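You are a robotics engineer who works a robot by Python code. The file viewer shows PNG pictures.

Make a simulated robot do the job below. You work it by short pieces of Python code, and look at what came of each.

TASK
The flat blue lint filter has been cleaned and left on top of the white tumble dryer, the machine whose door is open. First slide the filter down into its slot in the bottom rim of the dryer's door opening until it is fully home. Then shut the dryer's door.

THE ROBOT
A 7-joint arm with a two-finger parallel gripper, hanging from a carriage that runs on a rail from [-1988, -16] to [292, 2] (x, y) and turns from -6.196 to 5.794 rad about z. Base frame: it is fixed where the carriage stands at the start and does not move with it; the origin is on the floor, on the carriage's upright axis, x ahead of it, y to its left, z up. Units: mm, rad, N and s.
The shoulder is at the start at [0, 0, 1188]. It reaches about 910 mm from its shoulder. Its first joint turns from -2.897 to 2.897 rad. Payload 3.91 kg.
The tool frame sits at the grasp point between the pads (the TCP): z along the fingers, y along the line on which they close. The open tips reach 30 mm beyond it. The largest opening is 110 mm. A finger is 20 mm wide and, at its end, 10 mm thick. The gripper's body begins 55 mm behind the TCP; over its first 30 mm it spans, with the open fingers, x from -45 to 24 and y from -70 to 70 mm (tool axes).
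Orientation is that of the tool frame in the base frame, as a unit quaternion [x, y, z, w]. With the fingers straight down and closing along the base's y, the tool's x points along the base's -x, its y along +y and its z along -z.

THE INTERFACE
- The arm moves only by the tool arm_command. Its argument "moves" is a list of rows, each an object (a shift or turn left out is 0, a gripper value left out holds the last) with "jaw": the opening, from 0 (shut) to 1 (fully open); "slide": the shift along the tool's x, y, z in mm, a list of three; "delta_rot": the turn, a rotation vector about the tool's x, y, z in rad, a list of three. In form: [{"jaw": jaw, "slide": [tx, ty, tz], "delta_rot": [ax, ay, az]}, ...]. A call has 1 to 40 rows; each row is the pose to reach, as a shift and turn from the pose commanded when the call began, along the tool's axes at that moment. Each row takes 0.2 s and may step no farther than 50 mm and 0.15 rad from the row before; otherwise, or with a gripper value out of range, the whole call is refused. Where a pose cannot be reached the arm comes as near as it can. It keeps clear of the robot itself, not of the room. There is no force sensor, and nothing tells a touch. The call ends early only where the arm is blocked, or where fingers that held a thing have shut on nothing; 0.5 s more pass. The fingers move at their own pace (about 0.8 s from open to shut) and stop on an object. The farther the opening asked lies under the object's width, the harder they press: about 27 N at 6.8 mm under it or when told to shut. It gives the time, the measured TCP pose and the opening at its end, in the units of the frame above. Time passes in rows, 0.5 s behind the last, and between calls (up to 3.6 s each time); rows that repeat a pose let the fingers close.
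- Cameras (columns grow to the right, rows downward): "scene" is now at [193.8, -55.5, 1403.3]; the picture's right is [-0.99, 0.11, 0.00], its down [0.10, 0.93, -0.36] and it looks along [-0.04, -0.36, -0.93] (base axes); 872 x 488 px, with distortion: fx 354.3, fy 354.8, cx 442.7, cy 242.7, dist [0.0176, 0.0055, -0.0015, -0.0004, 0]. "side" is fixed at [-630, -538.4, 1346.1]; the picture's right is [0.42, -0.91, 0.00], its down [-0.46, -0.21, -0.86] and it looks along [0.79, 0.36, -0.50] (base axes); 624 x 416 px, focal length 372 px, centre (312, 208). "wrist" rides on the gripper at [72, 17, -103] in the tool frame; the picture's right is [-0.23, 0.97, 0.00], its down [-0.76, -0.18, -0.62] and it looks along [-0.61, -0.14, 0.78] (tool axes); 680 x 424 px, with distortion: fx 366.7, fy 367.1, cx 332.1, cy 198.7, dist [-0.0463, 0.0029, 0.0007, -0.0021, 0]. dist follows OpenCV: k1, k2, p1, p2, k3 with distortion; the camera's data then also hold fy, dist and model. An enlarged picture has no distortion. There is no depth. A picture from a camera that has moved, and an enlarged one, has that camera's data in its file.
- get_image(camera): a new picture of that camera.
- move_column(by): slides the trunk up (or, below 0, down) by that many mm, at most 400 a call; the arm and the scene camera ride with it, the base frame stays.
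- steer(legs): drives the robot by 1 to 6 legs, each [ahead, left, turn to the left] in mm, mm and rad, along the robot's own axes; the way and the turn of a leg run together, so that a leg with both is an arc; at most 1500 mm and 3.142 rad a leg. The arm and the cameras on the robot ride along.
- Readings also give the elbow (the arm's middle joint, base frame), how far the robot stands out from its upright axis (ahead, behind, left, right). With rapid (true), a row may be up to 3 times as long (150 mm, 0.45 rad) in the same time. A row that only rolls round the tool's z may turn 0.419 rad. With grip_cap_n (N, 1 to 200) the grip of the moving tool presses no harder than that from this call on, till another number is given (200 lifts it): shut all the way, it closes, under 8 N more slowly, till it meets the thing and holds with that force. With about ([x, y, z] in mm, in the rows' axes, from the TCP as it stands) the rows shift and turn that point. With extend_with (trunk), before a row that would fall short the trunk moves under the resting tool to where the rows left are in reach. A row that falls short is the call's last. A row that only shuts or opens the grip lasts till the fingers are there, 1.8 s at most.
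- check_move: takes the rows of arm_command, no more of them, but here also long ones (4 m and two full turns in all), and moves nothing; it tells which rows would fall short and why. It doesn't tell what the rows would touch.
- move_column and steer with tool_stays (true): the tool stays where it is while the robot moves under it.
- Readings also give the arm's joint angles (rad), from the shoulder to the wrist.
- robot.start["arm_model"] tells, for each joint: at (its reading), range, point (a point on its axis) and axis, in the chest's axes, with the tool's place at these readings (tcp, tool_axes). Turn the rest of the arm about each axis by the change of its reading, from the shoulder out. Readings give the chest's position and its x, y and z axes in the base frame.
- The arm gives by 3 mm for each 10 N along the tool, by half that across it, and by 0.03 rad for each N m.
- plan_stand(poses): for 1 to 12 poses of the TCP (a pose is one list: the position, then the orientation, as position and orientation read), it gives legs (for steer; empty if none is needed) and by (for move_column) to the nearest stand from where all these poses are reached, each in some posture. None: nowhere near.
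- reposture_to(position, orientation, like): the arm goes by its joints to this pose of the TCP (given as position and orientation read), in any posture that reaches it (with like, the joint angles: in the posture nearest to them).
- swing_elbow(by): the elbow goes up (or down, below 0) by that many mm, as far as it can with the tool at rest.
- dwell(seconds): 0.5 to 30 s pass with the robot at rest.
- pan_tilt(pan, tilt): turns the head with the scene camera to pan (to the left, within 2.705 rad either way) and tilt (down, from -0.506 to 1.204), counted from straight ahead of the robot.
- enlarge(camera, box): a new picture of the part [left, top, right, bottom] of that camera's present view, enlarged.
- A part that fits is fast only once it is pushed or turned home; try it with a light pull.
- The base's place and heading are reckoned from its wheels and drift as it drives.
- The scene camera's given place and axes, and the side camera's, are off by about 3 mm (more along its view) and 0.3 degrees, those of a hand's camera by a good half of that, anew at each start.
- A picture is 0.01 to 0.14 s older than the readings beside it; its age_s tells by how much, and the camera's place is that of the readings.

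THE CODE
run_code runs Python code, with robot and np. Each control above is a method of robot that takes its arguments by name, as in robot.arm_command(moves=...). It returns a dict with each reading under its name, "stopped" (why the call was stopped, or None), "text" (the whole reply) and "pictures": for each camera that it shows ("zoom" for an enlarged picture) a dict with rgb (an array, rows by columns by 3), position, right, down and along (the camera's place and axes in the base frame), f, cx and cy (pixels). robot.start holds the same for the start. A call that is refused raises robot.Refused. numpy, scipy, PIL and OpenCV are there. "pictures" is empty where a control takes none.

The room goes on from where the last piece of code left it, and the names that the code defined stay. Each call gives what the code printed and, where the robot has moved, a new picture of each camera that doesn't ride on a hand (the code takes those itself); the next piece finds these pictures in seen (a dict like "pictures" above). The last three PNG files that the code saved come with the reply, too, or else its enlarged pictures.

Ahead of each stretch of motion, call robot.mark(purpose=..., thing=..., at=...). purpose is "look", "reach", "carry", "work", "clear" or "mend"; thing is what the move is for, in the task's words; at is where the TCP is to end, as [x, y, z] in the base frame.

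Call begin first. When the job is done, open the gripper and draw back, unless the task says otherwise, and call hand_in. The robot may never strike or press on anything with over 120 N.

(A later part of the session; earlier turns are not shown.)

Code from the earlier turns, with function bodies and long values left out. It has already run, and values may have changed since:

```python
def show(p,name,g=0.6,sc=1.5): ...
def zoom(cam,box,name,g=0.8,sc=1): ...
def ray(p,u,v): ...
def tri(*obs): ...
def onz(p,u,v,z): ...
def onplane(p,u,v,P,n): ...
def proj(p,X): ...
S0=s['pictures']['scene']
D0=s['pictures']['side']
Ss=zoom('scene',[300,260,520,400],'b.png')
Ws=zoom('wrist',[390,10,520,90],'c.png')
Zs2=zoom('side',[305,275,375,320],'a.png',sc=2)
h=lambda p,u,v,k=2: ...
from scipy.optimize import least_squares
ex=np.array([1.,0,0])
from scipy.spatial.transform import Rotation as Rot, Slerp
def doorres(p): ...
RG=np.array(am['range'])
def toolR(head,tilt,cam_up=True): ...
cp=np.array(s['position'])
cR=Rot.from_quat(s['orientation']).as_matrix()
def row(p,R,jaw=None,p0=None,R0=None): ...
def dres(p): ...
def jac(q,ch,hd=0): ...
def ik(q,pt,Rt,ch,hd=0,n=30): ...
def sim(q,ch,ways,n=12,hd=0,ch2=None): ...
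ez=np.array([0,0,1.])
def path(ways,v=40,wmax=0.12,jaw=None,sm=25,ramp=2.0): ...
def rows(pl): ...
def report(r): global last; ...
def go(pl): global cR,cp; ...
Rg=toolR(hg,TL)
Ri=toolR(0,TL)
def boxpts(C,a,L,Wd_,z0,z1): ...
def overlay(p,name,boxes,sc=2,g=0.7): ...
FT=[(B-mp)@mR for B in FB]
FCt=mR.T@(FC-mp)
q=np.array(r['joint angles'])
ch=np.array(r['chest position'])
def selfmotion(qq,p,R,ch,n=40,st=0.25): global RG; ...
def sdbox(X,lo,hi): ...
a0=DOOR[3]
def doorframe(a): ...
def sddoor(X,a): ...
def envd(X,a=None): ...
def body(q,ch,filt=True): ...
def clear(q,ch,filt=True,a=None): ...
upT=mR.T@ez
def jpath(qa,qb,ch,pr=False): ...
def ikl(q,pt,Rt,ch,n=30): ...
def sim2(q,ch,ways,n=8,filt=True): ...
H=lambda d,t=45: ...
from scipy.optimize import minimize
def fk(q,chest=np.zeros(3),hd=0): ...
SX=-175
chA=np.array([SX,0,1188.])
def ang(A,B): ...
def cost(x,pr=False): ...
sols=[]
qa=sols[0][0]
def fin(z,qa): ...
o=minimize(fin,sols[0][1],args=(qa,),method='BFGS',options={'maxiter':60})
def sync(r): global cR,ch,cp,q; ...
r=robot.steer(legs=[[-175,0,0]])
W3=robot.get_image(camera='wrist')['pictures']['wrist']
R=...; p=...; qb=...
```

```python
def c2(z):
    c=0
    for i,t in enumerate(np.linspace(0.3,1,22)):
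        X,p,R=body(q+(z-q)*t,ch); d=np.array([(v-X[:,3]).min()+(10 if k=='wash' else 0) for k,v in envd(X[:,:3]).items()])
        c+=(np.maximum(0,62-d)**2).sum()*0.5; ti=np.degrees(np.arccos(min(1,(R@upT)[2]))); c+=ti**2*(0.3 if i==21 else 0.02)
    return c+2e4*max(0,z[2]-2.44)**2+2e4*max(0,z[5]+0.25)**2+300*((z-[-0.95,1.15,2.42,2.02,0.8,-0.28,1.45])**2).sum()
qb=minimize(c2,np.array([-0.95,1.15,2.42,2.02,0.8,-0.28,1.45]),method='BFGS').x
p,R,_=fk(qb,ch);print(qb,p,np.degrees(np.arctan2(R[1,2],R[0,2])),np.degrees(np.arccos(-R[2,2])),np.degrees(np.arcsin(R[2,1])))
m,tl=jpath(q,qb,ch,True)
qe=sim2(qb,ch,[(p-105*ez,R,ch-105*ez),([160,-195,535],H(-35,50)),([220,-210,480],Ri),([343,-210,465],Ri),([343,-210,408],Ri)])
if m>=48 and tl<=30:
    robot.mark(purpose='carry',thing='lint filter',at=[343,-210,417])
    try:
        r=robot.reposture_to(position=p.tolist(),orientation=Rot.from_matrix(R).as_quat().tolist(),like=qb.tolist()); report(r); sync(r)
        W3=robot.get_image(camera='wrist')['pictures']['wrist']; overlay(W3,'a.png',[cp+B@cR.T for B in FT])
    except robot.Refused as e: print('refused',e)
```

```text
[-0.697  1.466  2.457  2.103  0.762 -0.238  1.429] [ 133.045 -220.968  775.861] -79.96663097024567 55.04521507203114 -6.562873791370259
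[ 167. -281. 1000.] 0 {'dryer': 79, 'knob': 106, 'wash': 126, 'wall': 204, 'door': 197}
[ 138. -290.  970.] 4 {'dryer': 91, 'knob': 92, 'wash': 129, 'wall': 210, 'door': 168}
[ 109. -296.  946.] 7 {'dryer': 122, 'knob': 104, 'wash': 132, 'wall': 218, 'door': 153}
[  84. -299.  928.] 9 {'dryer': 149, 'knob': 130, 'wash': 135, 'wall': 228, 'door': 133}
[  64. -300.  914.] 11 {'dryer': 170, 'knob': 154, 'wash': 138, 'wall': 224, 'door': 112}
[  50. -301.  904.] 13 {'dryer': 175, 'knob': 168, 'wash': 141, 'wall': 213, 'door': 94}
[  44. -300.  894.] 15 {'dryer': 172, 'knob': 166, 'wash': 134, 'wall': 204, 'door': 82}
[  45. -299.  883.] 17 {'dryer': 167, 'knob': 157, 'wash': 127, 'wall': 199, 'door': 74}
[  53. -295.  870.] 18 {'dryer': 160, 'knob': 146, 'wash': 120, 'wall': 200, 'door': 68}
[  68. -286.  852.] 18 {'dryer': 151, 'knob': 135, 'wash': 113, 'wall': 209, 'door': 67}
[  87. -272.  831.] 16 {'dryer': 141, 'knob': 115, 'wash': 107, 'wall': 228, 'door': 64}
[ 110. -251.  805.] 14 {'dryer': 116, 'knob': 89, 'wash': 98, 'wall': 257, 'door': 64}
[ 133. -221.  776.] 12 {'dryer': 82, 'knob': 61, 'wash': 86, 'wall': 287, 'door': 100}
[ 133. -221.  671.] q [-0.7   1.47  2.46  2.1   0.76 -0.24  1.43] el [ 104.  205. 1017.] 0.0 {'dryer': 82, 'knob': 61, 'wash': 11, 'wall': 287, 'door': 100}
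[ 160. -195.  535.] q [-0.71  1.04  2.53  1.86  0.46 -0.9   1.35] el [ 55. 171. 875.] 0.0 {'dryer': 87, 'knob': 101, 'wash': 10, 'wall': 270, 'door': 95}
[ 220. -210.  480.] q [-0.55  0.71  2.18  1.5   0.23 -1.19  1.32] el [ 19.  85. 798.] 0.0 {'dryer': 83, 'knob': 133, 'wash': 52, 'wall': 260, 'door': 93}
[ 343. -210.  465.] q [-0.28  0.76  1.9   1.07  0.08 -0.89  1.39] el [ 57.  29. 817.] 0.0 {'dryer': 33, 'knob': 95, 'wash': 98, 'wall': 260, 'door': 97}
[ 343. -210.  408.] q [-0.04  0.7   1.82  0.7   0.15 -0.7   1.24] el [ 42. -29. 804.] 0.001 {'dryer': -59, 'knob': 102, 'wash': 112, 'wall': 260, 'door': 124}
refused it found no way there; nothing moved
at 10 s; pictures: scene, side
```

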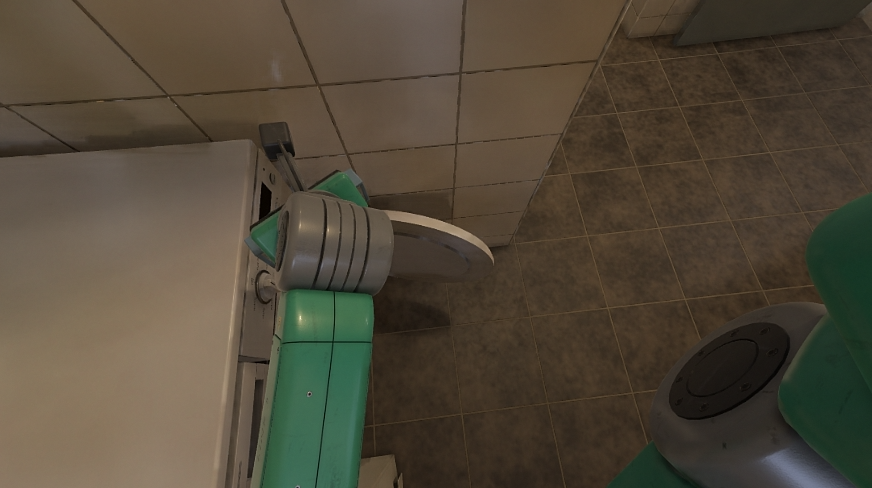

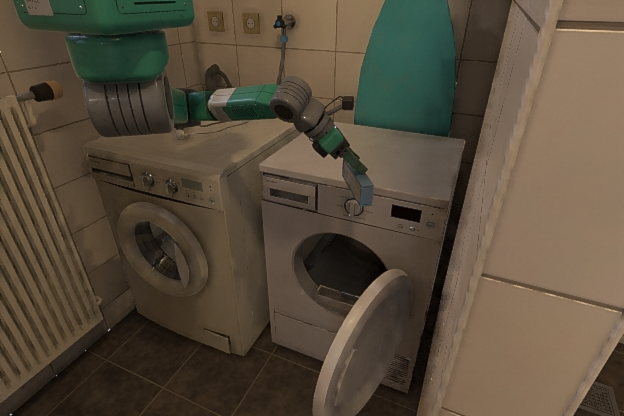

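```python
print(onplane(*h(D0,441,350),[208,0,0],ex),onplane(*h(D0,168,292),[208,0,0],ex),tri(h(D0,441,350),(S0,448,447)), onz(S0,448,447,0), onz(seen['scene'],393,455,0))
def envd(X,a=None):
    dry=sdbox(X,[311,-508,0],[840,85,861]); hole=178-np.hypot(X[:,1]+212,X[:,2]-484); dry=np.where(hole>0,np.hypot(np.maximum(dry,0),hole),dry)
    return {'dryer':dry,'knob':sdbox(X,[283,-280,750],[312,-215,812]),'wash':np.minimum(sdbox(X,[203,160,0],[800,790,895]),sdbox(X,[150,240,250],[800,790,850])),'wall':X[:,1]+557,'door':sddoor(X,a0 if a is None else a)}
cands=[]
for need,q3m,wt in[(70,2.35,0.03),(85,2.3,0.03),(105,2.25,0.03),(130,2.2,0.03),(75,2.35,0.3)]:
    def c3(z):
        c=0
        for i,t in enumerate(np.linspace(0.3,1,12)):
            X,p,R=body(q+(z-q)*t,ch); d=np.array([(v-X[:,3]).min() for k,v in envd(X[:,:3]).items()])
            c+=(np.maximum(0,need-d)**2).sum(); ti=np.degrees(np.arccos(min(1,(R@upT)[2]))); c+=ti**2*(0.3 if i==11 else wt)
        c+=max(0,70-(envd(X[:,:3]-130*ez)['wash']-X[:,3]).min())**2
        return c+2e4*max(0,z[2]-q3m)**2+2e4*max(0,z[5]+0.3)**2+2e4*max(0,z[4]-0.9)**2+300*((z-[-0.95,1.15,2.3,2.02,0.8,-0.3,1.45])**2).sum()
    qb=minimize(c3,np.array([-0.95,1.15,2.3,2.02,0.8,-0.28,1.45]),method='BFGS').x
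    p,R,_=fk(qb,ch);print('\n',qb,p,np.degrees([np.arctan2(R[1,2],R[0,2]),np.arccos(-R[2,2]),np.arcsin(R[2,1])]),jpath(q,qb,ch),clear(qb,ch)[0]); cands.append(qb)
    qe=sim2(qb,ch,[(p-105*ez,R,ch-105*ez),([160,-195,535],H(-35,50)),([220,-210,480],Ri),([343,-210,465],Ri)])
```

```text
[208.    157.971 852.127] [208.    774.159 850.101] (array([167.253,  62.018, 887.251]), [48.2, 48.2]) [199.132 157.331   0.   ] [208.669 157.466   0.   ]

 [-0.627  1.641  2.364  2.268  0.637 -0.288  1.381] [ 120.773 -252.875  857.121] [-82.716  57.343  -5.754] (69, 20) {'dryer': 96, 'knob': 69, 'wash': 169, 'wall': 254, 'door': 84}
[ 121. -253.  752.] q [-0.63  1.64  2.36  2.27  0.64 -0.29  1.38] el [ 124.  186. 1081.] 0.0 {'dryer': 96, 'knob': 69, 'wash': 88, 'wall': 254, 'door': 64}
[ 160. -195.  535.] q [-0.66  1.07  2.55  1.86  0.46 -0.92  1.29] el [ 67. 163. 883.] 0.0 {'dryer': 85, 'knob': 80, 'wash': 52, 'wall': 254, 'door': 66}
[ 220. -210.  480.] q [-0.51  0.75  2.2   1.5   0.19 -1.2   1.27] el [ 31.  82. 807.] 0.0 {'dryer': 83, 'knob': 133, 'wash': 61, 'wall': 260, 'door': 93}
[ 343. -210.  465.] q [-0.26  0.8   1.95  1.07  0.05 -0.89  1.34] el [ 65.  28. 824.] 0.0 {'dryer': 33, 'knob': 95, 'wash': 122, 'wall': 260, 'door': 97}

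 [-0.598  1.627  2.317  2.285  0.615 -0.286  1.386] [ 108.635 -278.482  875.686] [-85.228  60.035  -5.128] (79, 22) {'dryer': 110, 'knob': 84, 'wash': 179, 'wall': 227, 'door': 84}
[ 109. -278.  771.] q [-0.6   1.63  2.32  2.28  0.62 -0.29  1.39] el [ 130.  176. 1077.] 0.0 {'dryer': 110, 'knob': 84, 'wash': 94, 'wall': 227, 'door': 35}
[ 160. -195.  535.] q [-0.67  1.06  2.55  1.86  0.46 -0.92  1.3 ] el [ 65. 164. 882.] 0.0 {'dryer': 92, 'knob': 83, 'wash': 52, 'wall': 230, 'door': 40}
[ 220. -210.  480.] q [-0.51  0.74  2.19  1.5   0.2  -1.2   1.28] el [ 30.  82. 806.] 0.0 {'dryer': 83, 'knob': 133, 'wash': 61, 'wall': 260, 'door': 93}
[ 343. -210.  465.] q [-0.26  0.79  1.95  1.07  0.06 -0.89  1.35] el [ 64.  28. 823.] 0.0 {'dryer': 33, 'knob': 95, 'wash': 123, 'wall': 260, 'door': 97}

 [-0.543  1.67   2.266  2.306  0.595 -0.286  1.361] [  99.502 -302.226  902.01 ] [-87.887  61.414  -5.855] (79, 22) {'dryer': 120, 'knob': 104, 'wash': 205, 'wall': 202, 'door': 104}
[ 100. -302.  797.] q [-0.54  1.67  2.27  2.31  0.6  -0.29  1.36] el [ 140.  158. 1094.] 0.0 {'dryer': 120, 'knob': 102, 'wash': 117, 'wall': 202, 'door': 11}
[ 160. -195.  535.] q [-0.64  1.08  2.55  1.86  0.46 -0.93  1.27] el [ 71. 160. 886.] 0.0 {'dryer': 92, 'knob': 87, 'wash': 50, 'wall': 211, 'door': 19}
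[ 220. -210.  480.] q [-0.49  0.76  2.21  1.5   0.18 -1.2   1.25] el [ 36.  80. 810.] 0.0 {'dryer': 83, 'knob': 133, 'wash': 61, 'wall': 260, 'door': 93}
[ 343. -210.  465.] q [-0.25  0.81  1.97  1.07  0.04 -0.89  1.32] el [ 68.  27. 827.] 0.0 {'dryer': 33, 'knob': 95, 'wash': 119, 'wall': 260, 'door': 97}

 [-0.522  1.728  2.216  2.351  0.57  -0.285  1.341] [  88.718 -313.709  931.368] [-89.758  62.4    -6.546] (79, 21) {'dryer': 131, 'knob': 129, 'wash': 231, 'wall': 186, 'door': 129}
[  89. -314.  826.] q [-0.52  1.73  2.22  2.35  0.57 -0.29  1.34] el [ 142.  149. 1116.] 0.0 {'dryer': 131, 'knob': 115, 'wash': 142, 'wall': 186, 'door': 32}
[ 160. -195.  535.] q [-0.63  1.09  2.56  1.86  0.46 -0.94  1.25] el [ 75. 157. 889.] 0.0 {'dryer': 96, 'knob': 90, 'wash': 48, 'wall': 202, 'door': 8}
[ 220. -210.  480.] q [-0.48  0.78  2.21  1.5   0.17 -1.21  1.23] el [ 40.  79. 813.] 0.0 {'dryer': 83, 'knob': 133, 'wash': 60, 'wall': 260, 'door': 93}
[ 343. -210.  465.] q [-0.25  0.82  1.99  1.07  0.03 -0.89  1.31] el [ 70.  26. 829.] 0.0 {'dryer': 33, 'knob': 95, 'wash': 116, 'wall': 260, 'door': 97}

 [-0.843  2.034  2.366  2.479  0.844 -0.271  1.17 ] [ 132.943 -145.731  927.334] [-73.729  50.68  -13.576] (74, 14) {'dryer': 74, 'knob': 83, 'wash': 182, 'wall': 372, 'door': 215}
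[ 133. -146.  822.] q [-0.84  2.03  2.37  2.48  0.84 -0.27  1.17] el [  59.  227. 1217.] 0.0 {'dryer': 74, 'knob': 64, 'wash': 131, 'wall': 372, 'door': 185}
[ 160. -195.  535.] q [-0.69  1.05  2.54  1.86  0.46 -0.91  1.33] el [ 59. 168. 879.] 0.0 {'dryer': 66, 'knob': 70, 'wash': 51, 'wall': 271, 'door': 104}
[ 220. -210.  480.] q [-0.53  0.72  2.18  1.5   0.21 -1.19  1.3 ] el [ 24.  84. 802.] 0.0 {'dryer': 83, 'knob': 133, 'wash': 63, 'wall': 260, 'door': 93}
[ 343. -210.  465.] q [-0.27  0.78  1.92  1.07  0.07 -0.89  1.37] el [ 60.  29. 820.] 0.0 {'dryer': 33, 'knob': 95, 'wash': 126, 'wall': 260, 'door': 97}
at 10 s; pictures: none, as the robot has not moved
```

```python
robot.mark(purpose='carry',thing='lint filter',at=[343,-210,417])
for i,qb in enumerate(cands):
    p,R,_=fk(qb,ch)
    try:
        r=robot.reposture_to(position=p.tolist(),orientation=Rot.from_matrix(R).as_quat().tolist(),like=qb.tolist()); print(i); report(r); sync(r)
        W3=robot.get_image(camera='wrist')['pictures']['wrist']; overlay(W3,'a.png',[cp+B@cR.T for B in FT]); break
    except robot.Refused as e: print(i,'refused',e)
```

```text
0 refused it found no way there; nothing moved
1 refused it found no way there; nothing moved
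2 refused it found no way there; nothing moved
3 refused it found no way there; nothing moved
4 refused it found no way there; nothing moved
at 10 s; pictures: scene, side
```

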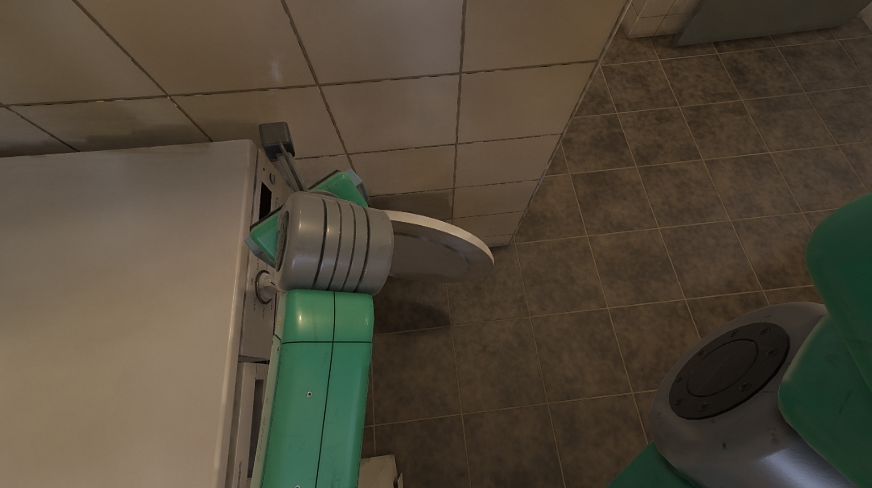

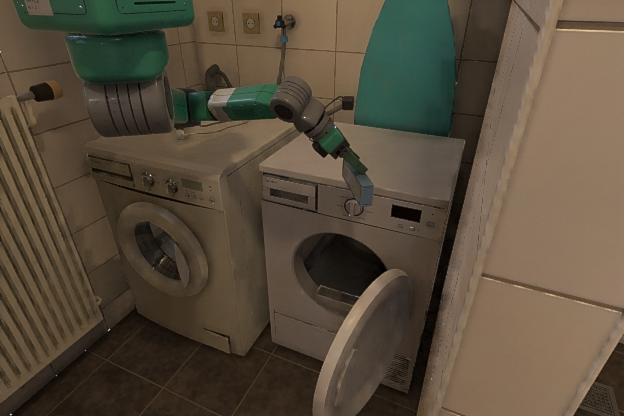

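```python
dz=np.array([0,0,105.])
tail=[(np.array([160,-195,535])+dz,H(-35,50),None),(np.array([220,-210,480])+dz,Ri,None),(np.array([343,-210,465])+dz,Ri,None),(np.array([343,-210,408])+dz,Ri,None)]
print('plain',robot.check_move(moves=rows([(np.array([150,-200,780.]),H(-50),None)]+tail))['text'])
for i,qb in enumerate(cands+[sols[0][1]]):
    pl=[(*fk(q+(qb-q)*t,ch)[:2],None) for t in np.linspace(0,1,13)[1:]]
    print(i,robot.check_move(moves=rows(pl+tail))['text'])
```

```text
plain every row is in reach
0 every row is in reach
1 every row is in reach
2 every row is in reach
3 every row is in reach
4 would fall short: row 13, 14, 15, 16 (row 13: joint 3, 5 at its end (1 is at the shoulder); short by 70.0 mm and 0.209 rad; another posture of the arm reaches the last pose; with extend_with the robot looks for a place from which the rows are in reach)
5 every row is in reach
at 10 s; pictures: scene, side
```

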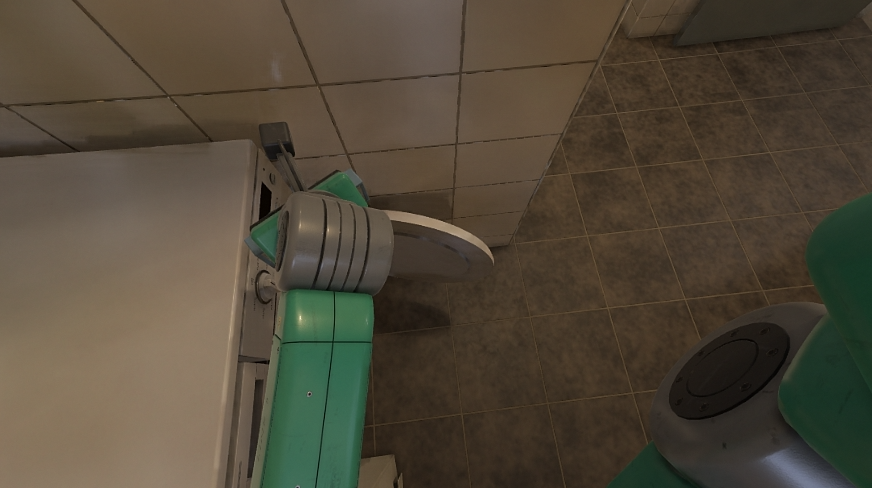

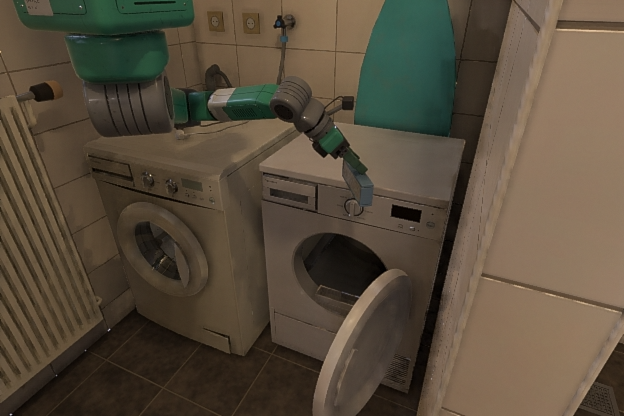

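```python
def marg(p,R,ch_):
    def f(z):
        qq=np.array([z[0],z[1],RG[2,1]-z[5],z[2],RG[4,1]-z[5],z[3],z[4]]); pp,RR,_=fk(qq,ch_)
        return np.r_[(pp-p)/300,Rot.from_matrix(R@RR.T).as_rotvec()]
    o=least_squares(f,[0.1,1.1,1.3,1.0,-2.4,0]); return o.x[5] if o.cost<1e-8 else np.nan
chL=ch-108*ez
for p in ([150,-200,780],[150,-200,680],[160,-195,535],[220,-210,480],[250,-210,460],[300,-210,455],[343,-210,455],[343,-210,430],[343,-210,410]):
    print(p,'head',np.array([marg(np.array(p),H(a),chL) for a in(-56,-40,-20,-5,0,5)]).round(2),'tilt',np.array([marg(np.array(p),H(0,t),chL) for t in(35,40,45,50)]).round(2))
qe=sim2(q,ch,[(cp-108*ez,cR,chL),([150,-200,680],H(-50)),([160,-195,535],H(-35,42)),([220,-210,470],H(-5,40)),([343,-210,458],Ri),([343,-210,408],Ri)])
```

```text
[150, -200, 780] head [-0.89 -0.45  0.06  0.27  0.33  0.38] tilt [0.46 0.39 0.33 0.27]
[150, -200, 680] head [-0.79 -0.47 -0.11  0.08  0.13  0.18] tilt [0.24 0.18 0.13 0.09]
[160, -195, 535] head [-0.75 -0.52 -0.25 -0.09 -0.04  0.01] tilt [ 0.05  0.   -0.04 -0.07]
[220, -210, 480] head [-0.79 -0.56 -0.26 -0.08 -0.03  0.02] tilt [ 0.07  0.02 -0.03 -0.06]
[250, -210, 460] head [-0.84 -0.6  -0.27 -0.08 -0.03  0.03] tilt [ 0.09  0.02 -0.03 -0.06]
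[300, -210, 455] head [-0.92 -0.67 -0.28 -0.06  0.    0.06] tilt [ 0.14  0.06  0.   -0.05]
[343, -210, 455] head [-1.   -0.75 -0.28 -0.03  0.04  0.09] tilt [ 0.21  0.11  0.04 -0.02]
[343, -210, 430] head [-1.02 -0.76 -0.3  -0.03  0.04  0.1 ] tilt [ 0.22  0.11  0.04 -0.02]
[343, -210, 410] head [ 0.31 -0.78 -0.31 -0.03  0.05  0.11] tilt [ 0.23  0.13  0.05 -0.01]
[ 166. -281.  892.] q [-0.67  1.27  1.6   2.44  2.35  1.22 -0.82] el [109. 178. 972.] 0.001 {'dryer': 59, 'knob': 32, 'wash': 59, 'wall': 204, 'door': 93}
[ 150. -200.  680.] q [-1.19  0.93  2.24  2.29  2.86  0.89 -0.58] el [-52. 239. 848.] 0.0 {'dryer': 62, 'knob': 34, 'wash': 57, 'wall': 214, 'door': 59}
[ 160. -195.  535.] q [-1.91  0.43  2.57  1.88  2.86  0.79 -0.02] el [-200.  117.  743.] 0.099 {'dryer': 82, 'knob': 120, 'wash': 171, 'wall': 278, 'door': 104}
[ 220. -210.  470.] q [-2.15  0.14  2.57  1.47  2.86  0.64 -0.08] el [-174.   26.  723.] 0.354 {'dryer': 38, 'knob': 120, 'wash': 202, 'wall': 275, 'door': 117}
[ 343. -210.  458.] q [-2.03 -0.98  0.89  1.05  2.75  0.21  1.85] el [ -28. -242.  863.] 0.35 {'dryer': 6, 'knob': 101, 'wash': 202, 'wall': 225, 'door': 66}
[ 343. -210.  408.] q [-2.1  -0.74  1.21  0.73  2.51  0.02  1.78] el [ -34. -184.  809.] 0.0 {'dryer': -59, 'knob': 107, 'wash': 286, 'wall': 255, 'door': 77}
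at 10 s; pictures: none, as the robot has not moved
```

```python
ways=[([185,-250,880],H(-12,44)),([195,-220,740],H(4,42)),([245,-210,578],H(6,41))]
qe=sim2(q,ch,ways+[([245,-210,470],H(6,41),chL),([343,-210,458],Ri),([343,-210,408],Ri)])
pl=path(ways,v=38,wmax=0.11,sm=40)
tail=[(np.array([343,-210,458.])+108*ez,Ri,None),(np.array([343,-210,405.])+108*ez,Ri,None)]
print(len(pl),robot.check_move(moves=rows(pl+tail))['text'])
```

```text
[ 185. -250.  880.] q [-0.49  1.17  1.92  2.31  2.86  1.66 -1.63] el [ 122.  118. 1038.] 0.0 {'dryer': 63, 'knob': 51, 'wash': 94, 'wall': 203, 'door': 105}
[ 195. -220.  740.] q [-0.32  1.22  2.23  2.    2.86  1.55 -2.14] el [ 139.   72. 1043.] 0.001 {'dryer': 83, 'knob': 64, 'wash': 114, 'wall': 220, 'door': 82}
[ 245. -210.  578.] q [-0.09  1.09  2.41  1.4   2.86  1.14 -2.34] el [122.  -1. 997.] 0.0 {'dryer': 49, 'knob': 30, 'wash': 125, 'wall': 251, 'door': 86}
[ 245. -210.  470.] q [-0.09  1.09  2.41  1.4   2.86  1.14 -2.34] el [122.  -1. 889.] 0.0 {'dryer': 49, 'knob': 43, 'wash': 117, 'wall': 260, 'door': 89}
[ 343. -210.  458.] q [ 0.03  1.1   2.47  1.05  2.86  0.84 -2.32] el [122. -33. 891.] 0.0 {'dryer': 36, 'knob': 82, 'wash': 120, 'wall': 260, 'door': 93}
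[ 343. -210.  408.] q [ 0.15  0.94  2.46  0.72  2.86  0.69 -2.34] el [ 82. -65. 845.] 0.001 {'dryer': -59, 'knob': 84, 'wash': 152, 'wall': 260, 'door': 124}
18 every row is in reach
at 10 s; pictures: scene, side
```

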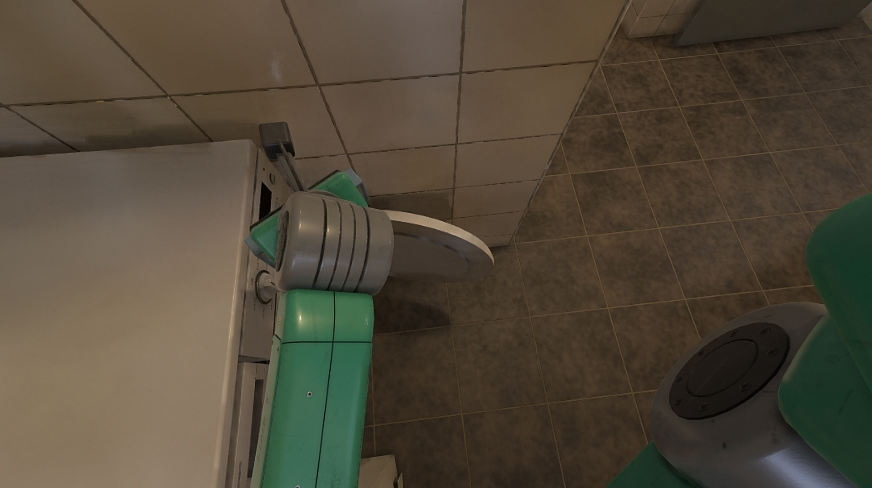

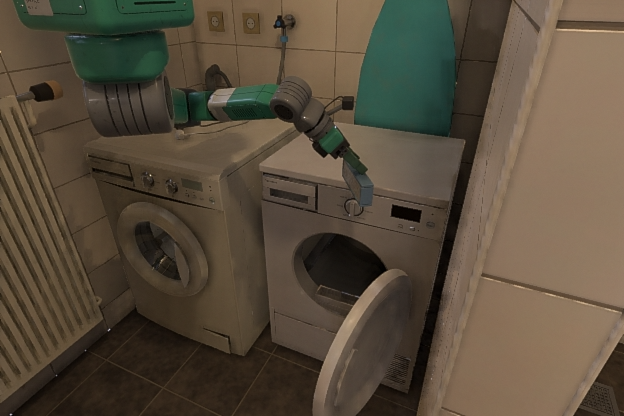

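```python
ways=[([180,-250,880],H(-12,44)),([187,-220,740],H(4,42)),([230,-210,580],H(6,41))]
pl=path(ways,v=38,wmax=0.11,sm=40)
assert 'every row' in robot.check_move(moves=rows(pl+tail))['text']
robot.mark(purpose='carry',thing='lint filter',at=[343,-210,417])
r=go(pl)
if not r['stopped'] and r['opening']>55 and np.linalg.norm(np.array(r['position'])-cp)<8 and r['elbow'][0]<220:
    r=robot.move_column(by=max(-108,r['trunk travel left (down, up)'][0]+2)); report(r)
sync(r)
W4=robot.get_image(camera='wrist')['pictures']['wrist']
SC=np.array([356,-211.5,356]); SB=[boxpts(SC,np.pi/2,201,54,356,356)]
overlay(W4,'a.png',[cp+B@cR.T for B in FT]+SB)
```

```text
{'stopped': None, 'time': 14.2, 'position': [228.0, -207.6, 580.0], 'orientation': [0.935, 0.049, 0.35, -0.017], 'opening': 59.2, 'joint angles': [-0.079, 1.098, 2.445, 1.445, 2.868, 1.169, -2.389], 'elbow': [123.0, -3.4, 998.7], "joints allow a turn about the tool's z of": [5.411, -0.524], 'trunk travel left (down, up)': [-110.0, 470.0], 'robot x, y, heading': [-184.4, -2.0, 0.0], 'chest position': [-182.0, -3.5, 1187.9], 'head pan, tilt': [-1.682, 1.201]}
{'stopped': None, 'time': 16.1, 'position': [229.3, -207.4, 472.1], 'orientation': [0.935, 0.049, 0.35, -0.017], 'opening': 59.2, 'joint angles': [-0.077, 1.103, 2.447, 1.447, 2.862, 1.171, -2.393], 'elbow': [122.9, -3.6, 894.4], 'trunk travel left (down, up)': [-2.0, 578.0], 'robot x, y, heading': [-184.4, -2.0, 0.0], 'chest position': [-181.5, -1.0, 1079.2], 'head pan, tilt': [-1.682, 1.201]}
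at 16 s; pictures: scene, side, a.png
```

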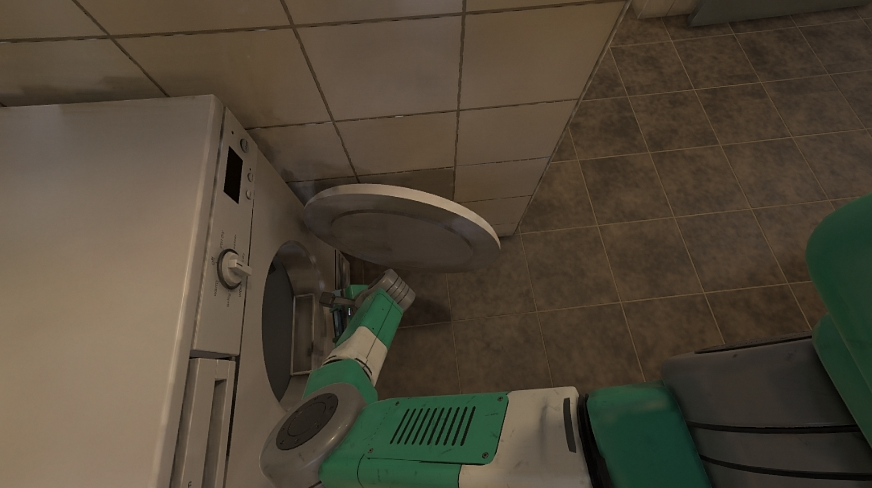

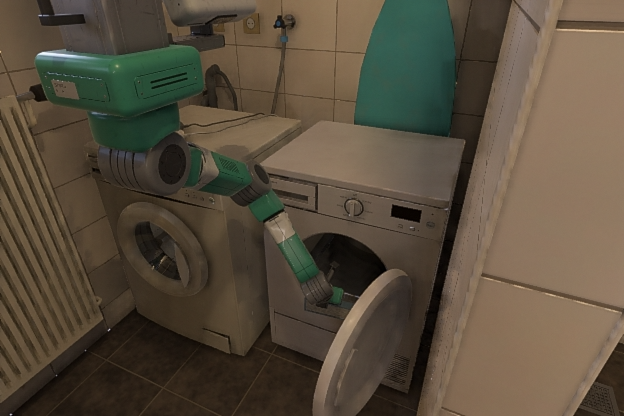

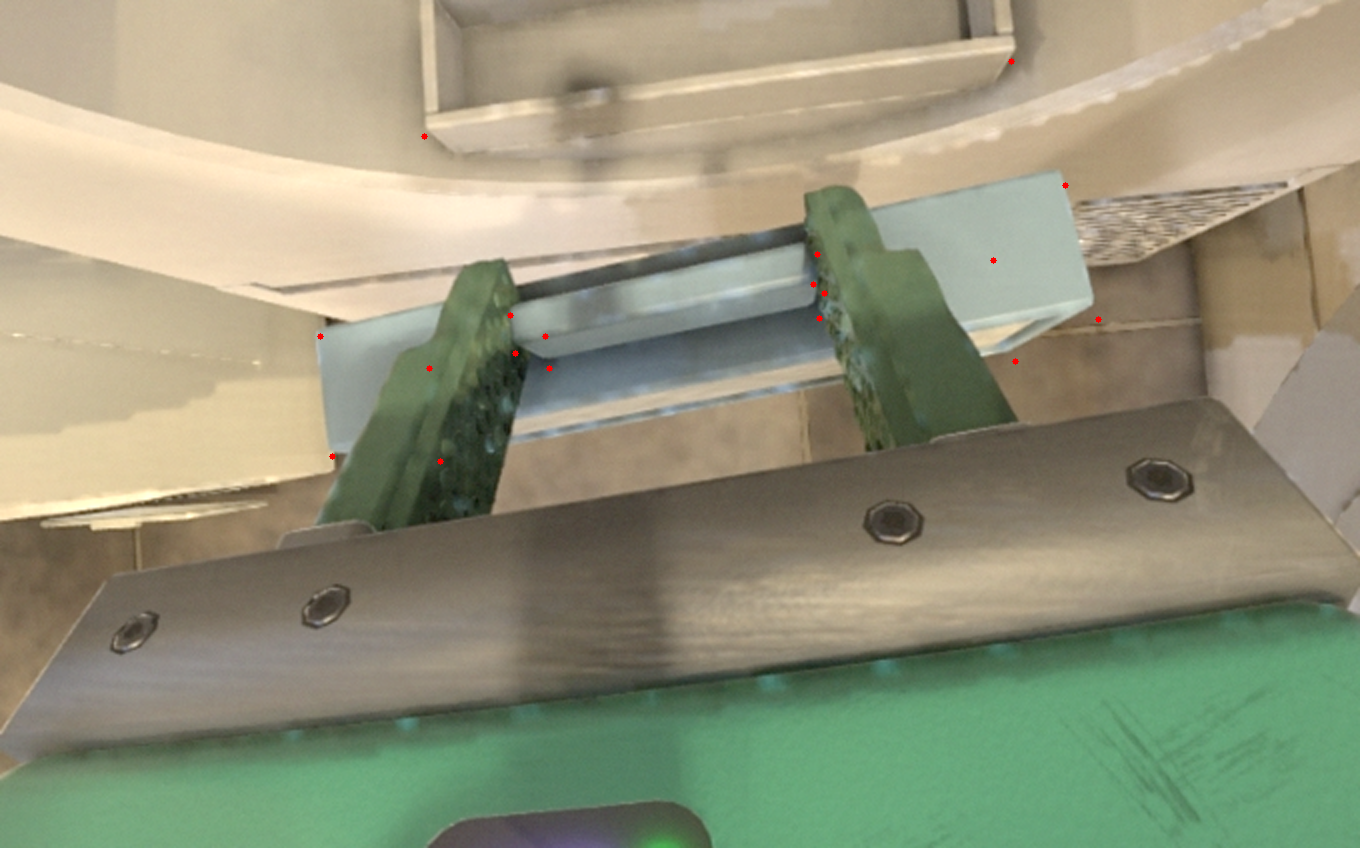

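```python
print(onz(*h(W4,426,125),356),onz(*h(W4,1015,46),356))
print(tri(h(W4,426,125),h(Zs2,174,353),(Ws,523,125),(Ss,374,368)),tri(h(W4,1015,46),(Ws,113,221),(Ss,358,122)))
fc=cp+cR@FCt; nn=cR@upT
print([cR.T@(onplane(*h(W4,u,v),fc,nn)-cp) for u,v in[(317,330),(1060,171),(1094,305),(329,453)]]); print(FT[0][4:], cR.T@(W4['position']-cp))
Wz=zoom('wrist',[190,0,530,130],'a.png',sc=2)
Sz=zoom('scene',[260,280,380,390],'b.png',sc=1.6)
```

```text
[ 332.793 -112.062  356.   ] [ 333.985 -313.938  356.   ]
(array([ 329.58 , -111.539,  357.089]), [2.8, 0.5, 2.0, 1.6]) (array([ 329.818, -312.036,  358.97 ]), [2.5, 2.7, 1.3])
[array([ -1.528, -84.227,  42.955]), array([-0.705, 86.29 , 43.826]), array([-21.265,  86.407,  23.176]), array([-22.51 , -84.228,  21.88 ])]
[[ -2.88   86.557  41.492]
 [ -2.548 -83.443  41.781]
 [-23.009 -83.518  21.23 ]
 [-23.341  86.482  20.941]] [  72.58    18.451 -103.412]
a.png (423, 680, 3) {'position': array([ 218.1, -226.8,  597.8]), 'right': array([-0.067, -0.987, -0.146]), 'down': array([-0.997,  0.073, -0.033]), 'along': array([ 0.043,  0.144, -0.989]), 'f': 713.8, 'cx': 281.4, 'cy': 469.6, 'age_s': 0.027}
b.png (487, 872, 3) {'position': array([  12.6,  -57.4, 1295.2]), 'right': array([-0.994,  0.112,  0.   ]), 'down': array([ 0.104,  0.926, -0.362]), 'along': array([-0.04 , -0.36 , -0.932]), 'f': 1574.6, 'cx': 978.7, 'cy': -165.3, 'age_s': 0.053}
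at 16 s; pictures: a.png, b.png
```

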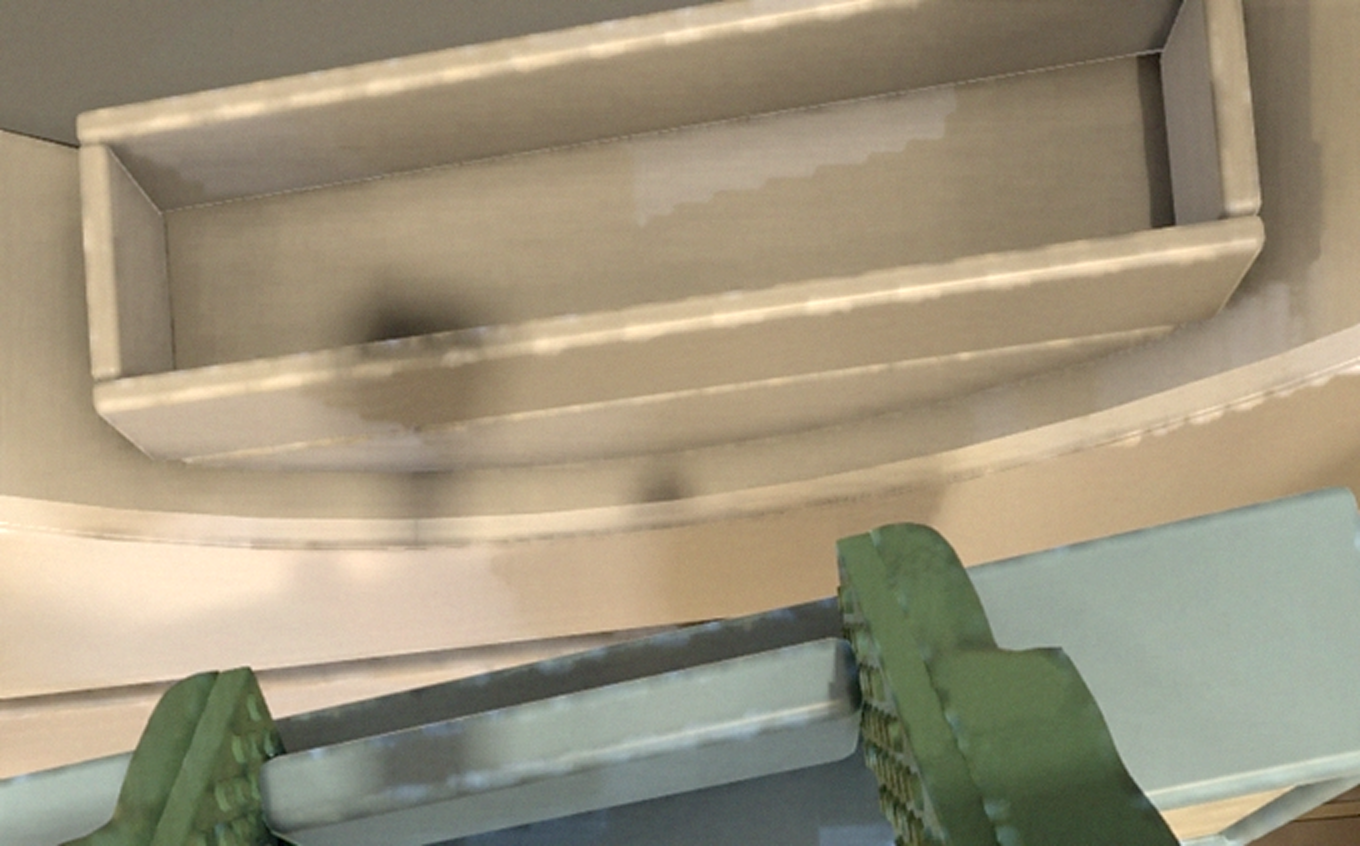

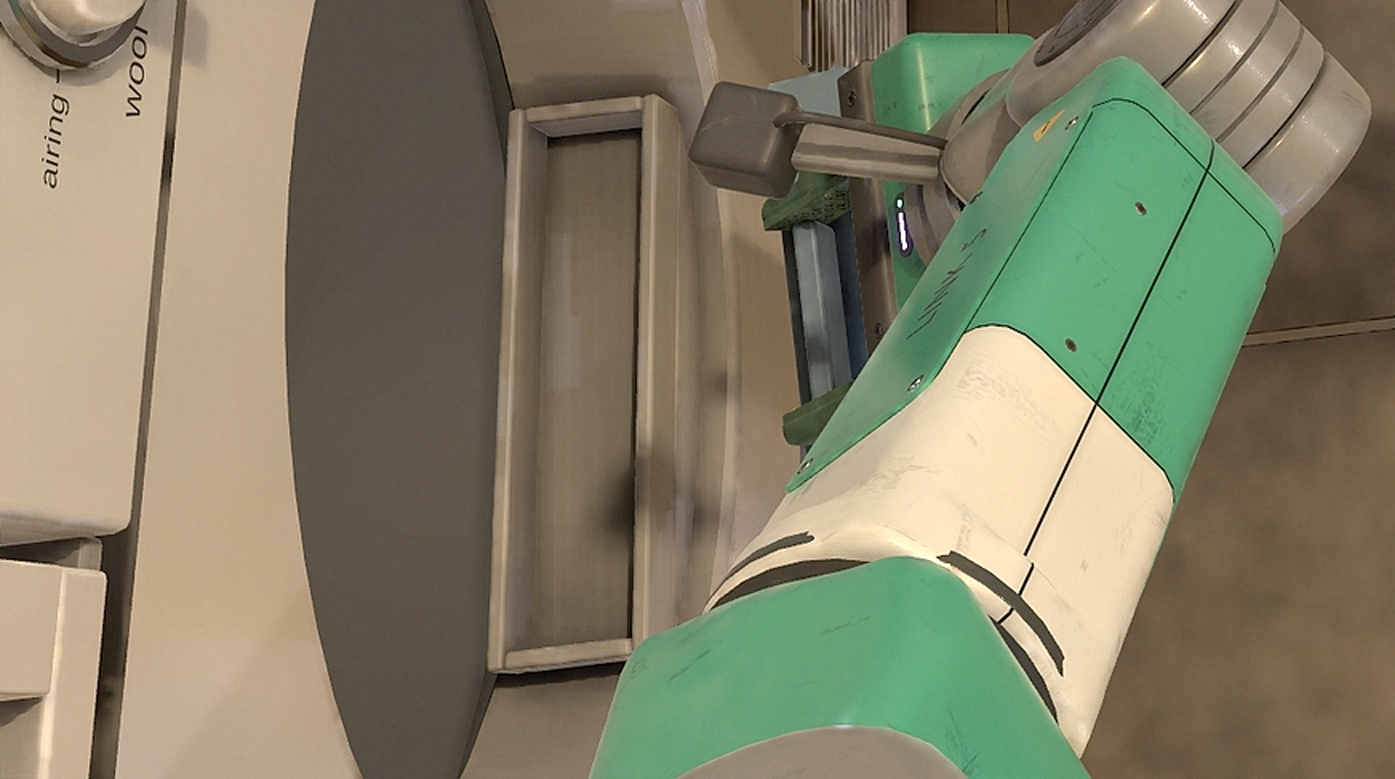

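```python
print(tri(h(Wz,77,116),h(Sz,487,671,1.6),h(Zs2,273,196)),tri(h(Wz,1263,245),h(Sz,659,95,1.6)),tri(h(Wz,95,411),h(Zs2,174,353)))
for z in(356,359):
    print([onz(*h(Wz,u,v),z).round(1) for u,v in[(77,116),(95,411),(1263,245),(108,143),(120,377),(1226,218),(920,2)]])
    print([onz(*h(Sz,u,v,1.6),z).round(1) for u,v in[(511,111),(659,95),(487,671)]])
    b=onz(*h(Wz,108,143),z); print('floor',onplane(*h(Wz,162,211),b,ex),onplane(*h(Wz,1161,51),b,ex))
```

```text
(array([ 384.395, -112.5  ,  358.111]), [0.8, 1.4, 2.1]) (array([ 324.72 , -308.463,  372.327]), [0.7, 0.7]) (array([ 332.121, -110.756,  354.724]), [0.7, 0.7])
[array([ 386.8, -111.7,  356. ]), array([ 331.3, -112.1,  356. ]), array([ 332.8, -313.7,  356. ]), array([ 380.8, -117.4,  356. ]), array([ 337. , -117.2,  356. ]), array([ 338.1, -308.5,  356. ]), array([ 382.3, -263.1,  356. ])]
[array([ 385.4, -313.6,  356. ]), array([ 329.9, -313.5,  356. ]), array([ 385.9, -113.9,  356. ])]
floor [ 380.769 -117.479  332.796] [ 380.769 -307.365  334.422]
[array([ 384.7, -113.1,  359. ]), array([ 329.9, -113.5,  359. ]), array([ 331.4, -312.7,  359. ]), array([ 378.8, -118.8,  359. ]), array([ 335.5, -118.6,  359. ]), array([ 336.6, -307.5,  359. ]), array([ 380.2, -262.7,  359. ])]
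[array([ 384.2, -312.7,  359. ]), array([ 328.9, -312.7,  359. ]), array([ 384.7, -113.7,  359. ])]
floor [ 378.75  -118.836  336.084] [ 378.75  -306.366  337.69 ]
at 16 s; pictures: none, as the robot has not moved
```

```python
robot.mark(purpose='carry',thing='lint filter',at=[344.5,-211.5,418])
pl=path([([335,-211.5,466],H(0.5,44.6)),([344.5,-211.5,453],Ri)],v=28,sm=8)
assert 'every row' in robot.check_move(moves=rows(pl+[(np.array([344.5,-211.5,406]),Ri,None)]))['text']
r=go(pl)
mp=np.array(r['position']);mR=Rot.from_quat(r['orientation']).as_matrix(); print(np.degrees(Rot.from_matrix(mR@Ri.T).as_rotvec()))
W5=robot.get_image(camera='wrist')['pictures']['wrist']; show(W5,'a.png',0.7,2)
Z5=zoom('side',[295,255,385,325],'b.png',sc=2)
S5=zoom('scene',[260,280,380,390],'c.png',sc=1.6)
```

```text
{'stopped': None, 'time': 18.1, 'position': [346.1, -211.2, 451.9], 'orientation': [0.923, -0.001, 0.384, -0.002], 'opening': 59.2, 'joint angles': [0.038, 1.065, 2.45, 0.993, 2.868, 0.815, -2.299], 'elbow': [116.5, -37.5, 881.8], "joints allow a turn about the tool's z of": [5.411, -0.698], 'trunk travel left (down, up)': [-2.0, 578.0], 'robot x, y, heading': [-184.4, -2.0, 0.0], 'chest position': [-181.5, -1.0, 1079.7], 'head pan, tilt': [-1.682, 1.201]}
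[ 0.256 -0.178 -0.018]
b.png (416, 624, 3) {'position': array([-630. , -538.4, 1346.1]), 'right': array([ 0.415, -0.91 ,  0.   ]), 'down': array([-0.459, -0.209, -0.864]), 'along': array([ 0.786,  0.359, -0.504]), 'f': 2212.8, 'cx': 145.6, 'cy': -279.3, 'age_s': 0.054}
c.png (487, 872, 3) {'position': array([  12.6,  -57.5, 1295.7]), 'right': array([-0.994,  0.112,  0.   ]), 'down': array([ 0.104,  0.926, -0.362]), 'along': array([-0.04 , -0.36 , -0.932]), 'f': 1574.6, 'cx': 978.7, 'cy': -165.3, 'age_s': 0.047}
at 18 s; pictures: scene, side, a.png, b.png, c.png
```

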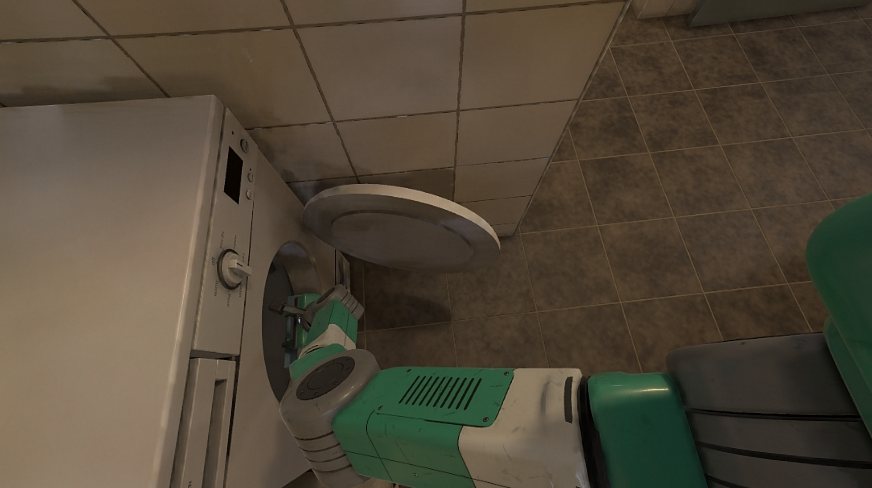

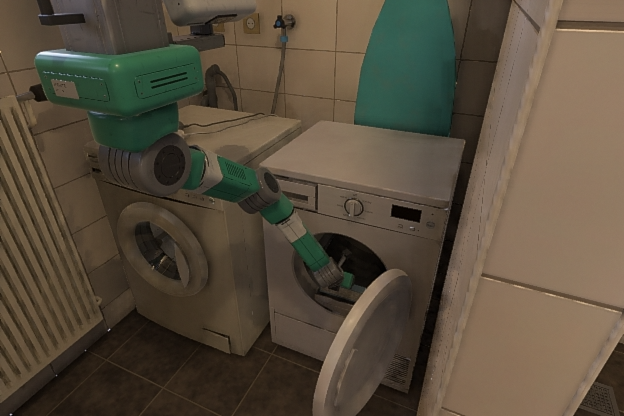

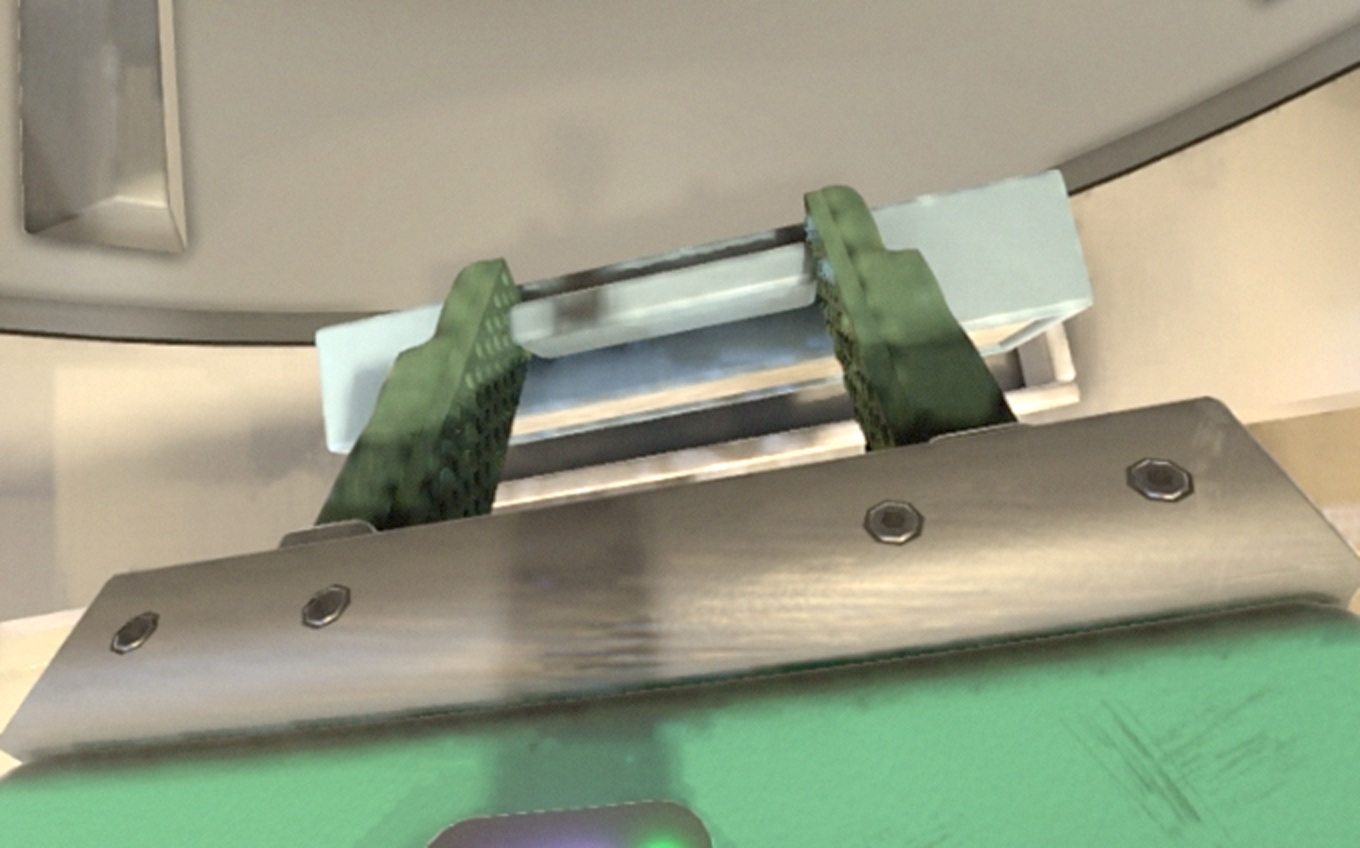

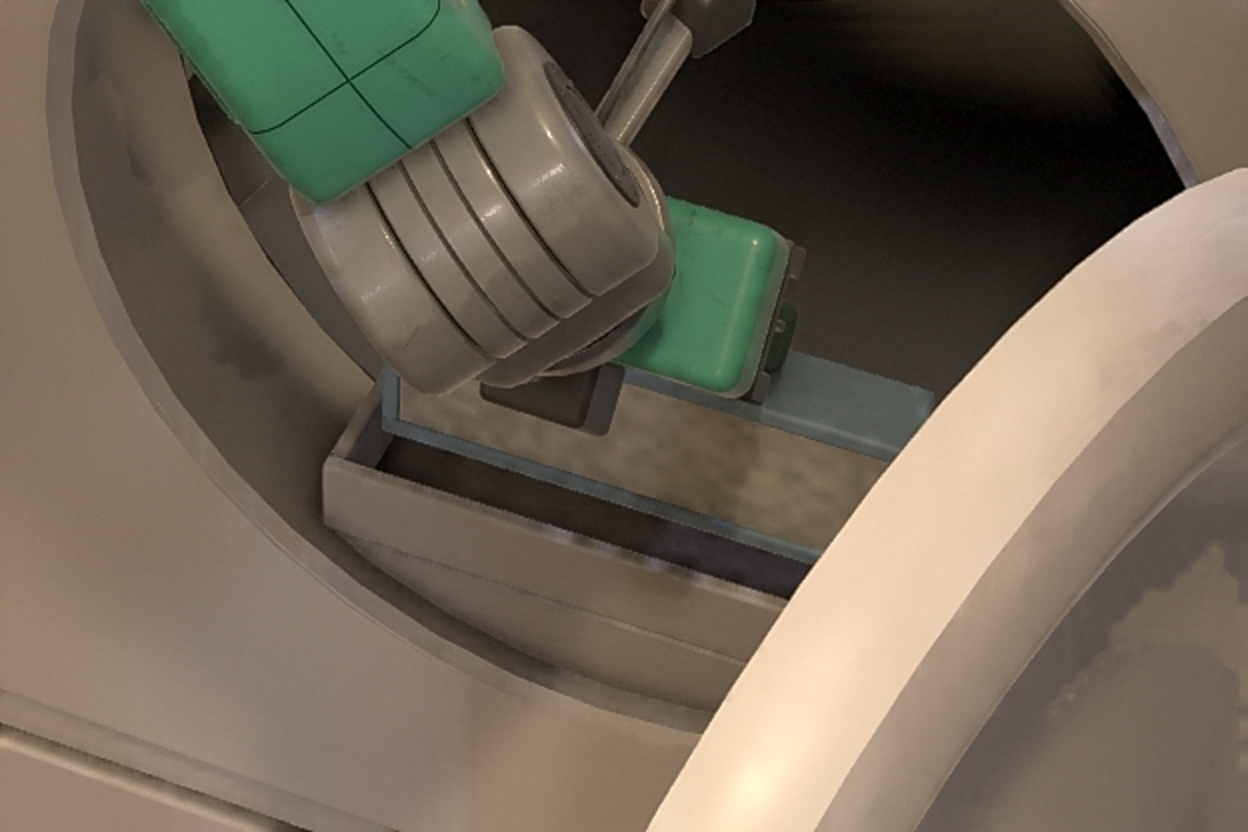

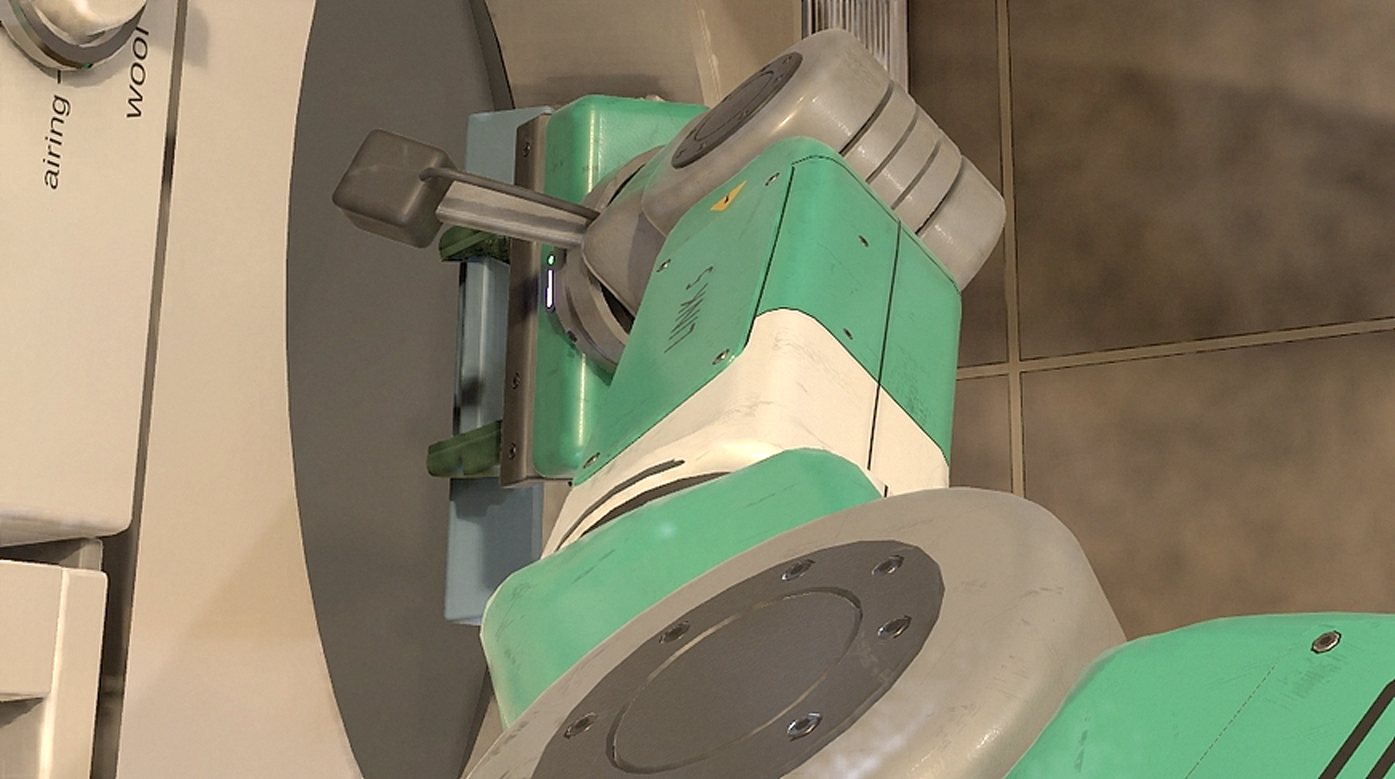

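```python
zb=mp[2]-86.4
print('slot inner front',[onz(*h(W5,u,v),356).round(1) for u,v in[(1056,381),(860,418),(500,481)]],'outer',onz(*h(W5,1079,401),356))
print('filter bottom front',[onz(*h(W5,u,v),zb).round(1) for u,v in[(1008,350),(840,383),(515,443)]])
print('side',onz(*h(Z5,381,429),zb),onz(*h(Z5,324,462),356))
print((mp+FT[0]@mR.T).round(1))
```

```text
slot inner front [array([ 336.8, -307.9,  356. ]), array([ 336. , -252.1,  356. ]), array([ 335.7, -140.4,  356. ])] outer [ 330.118 -312.857  356.   ]
filter bottom front [array([ 346.9, -293.9,  365.5]), array([ 346.2, -247.5,  365.5]), array([ 345.7, -150.5,  365.5])]
side [ 343.669 -124.787  365.5  ] [ 331.746 -110.307  356.   ]
[[ 373.5 -297.4  365.2]
 [ 374.  -127.4  366. ]
 [ 345.  -127.3  366. ]
 [ 344.5 -297.3  365.2]
 [ 373.5 -297.6  420.2]
 [ 374.  -127.6  421. ]
 [ 345.  -127.5  421. ]
 [ 344.5 -297.5  420.2]]
at 18 s; pictures: none, as the robot has not moved
```

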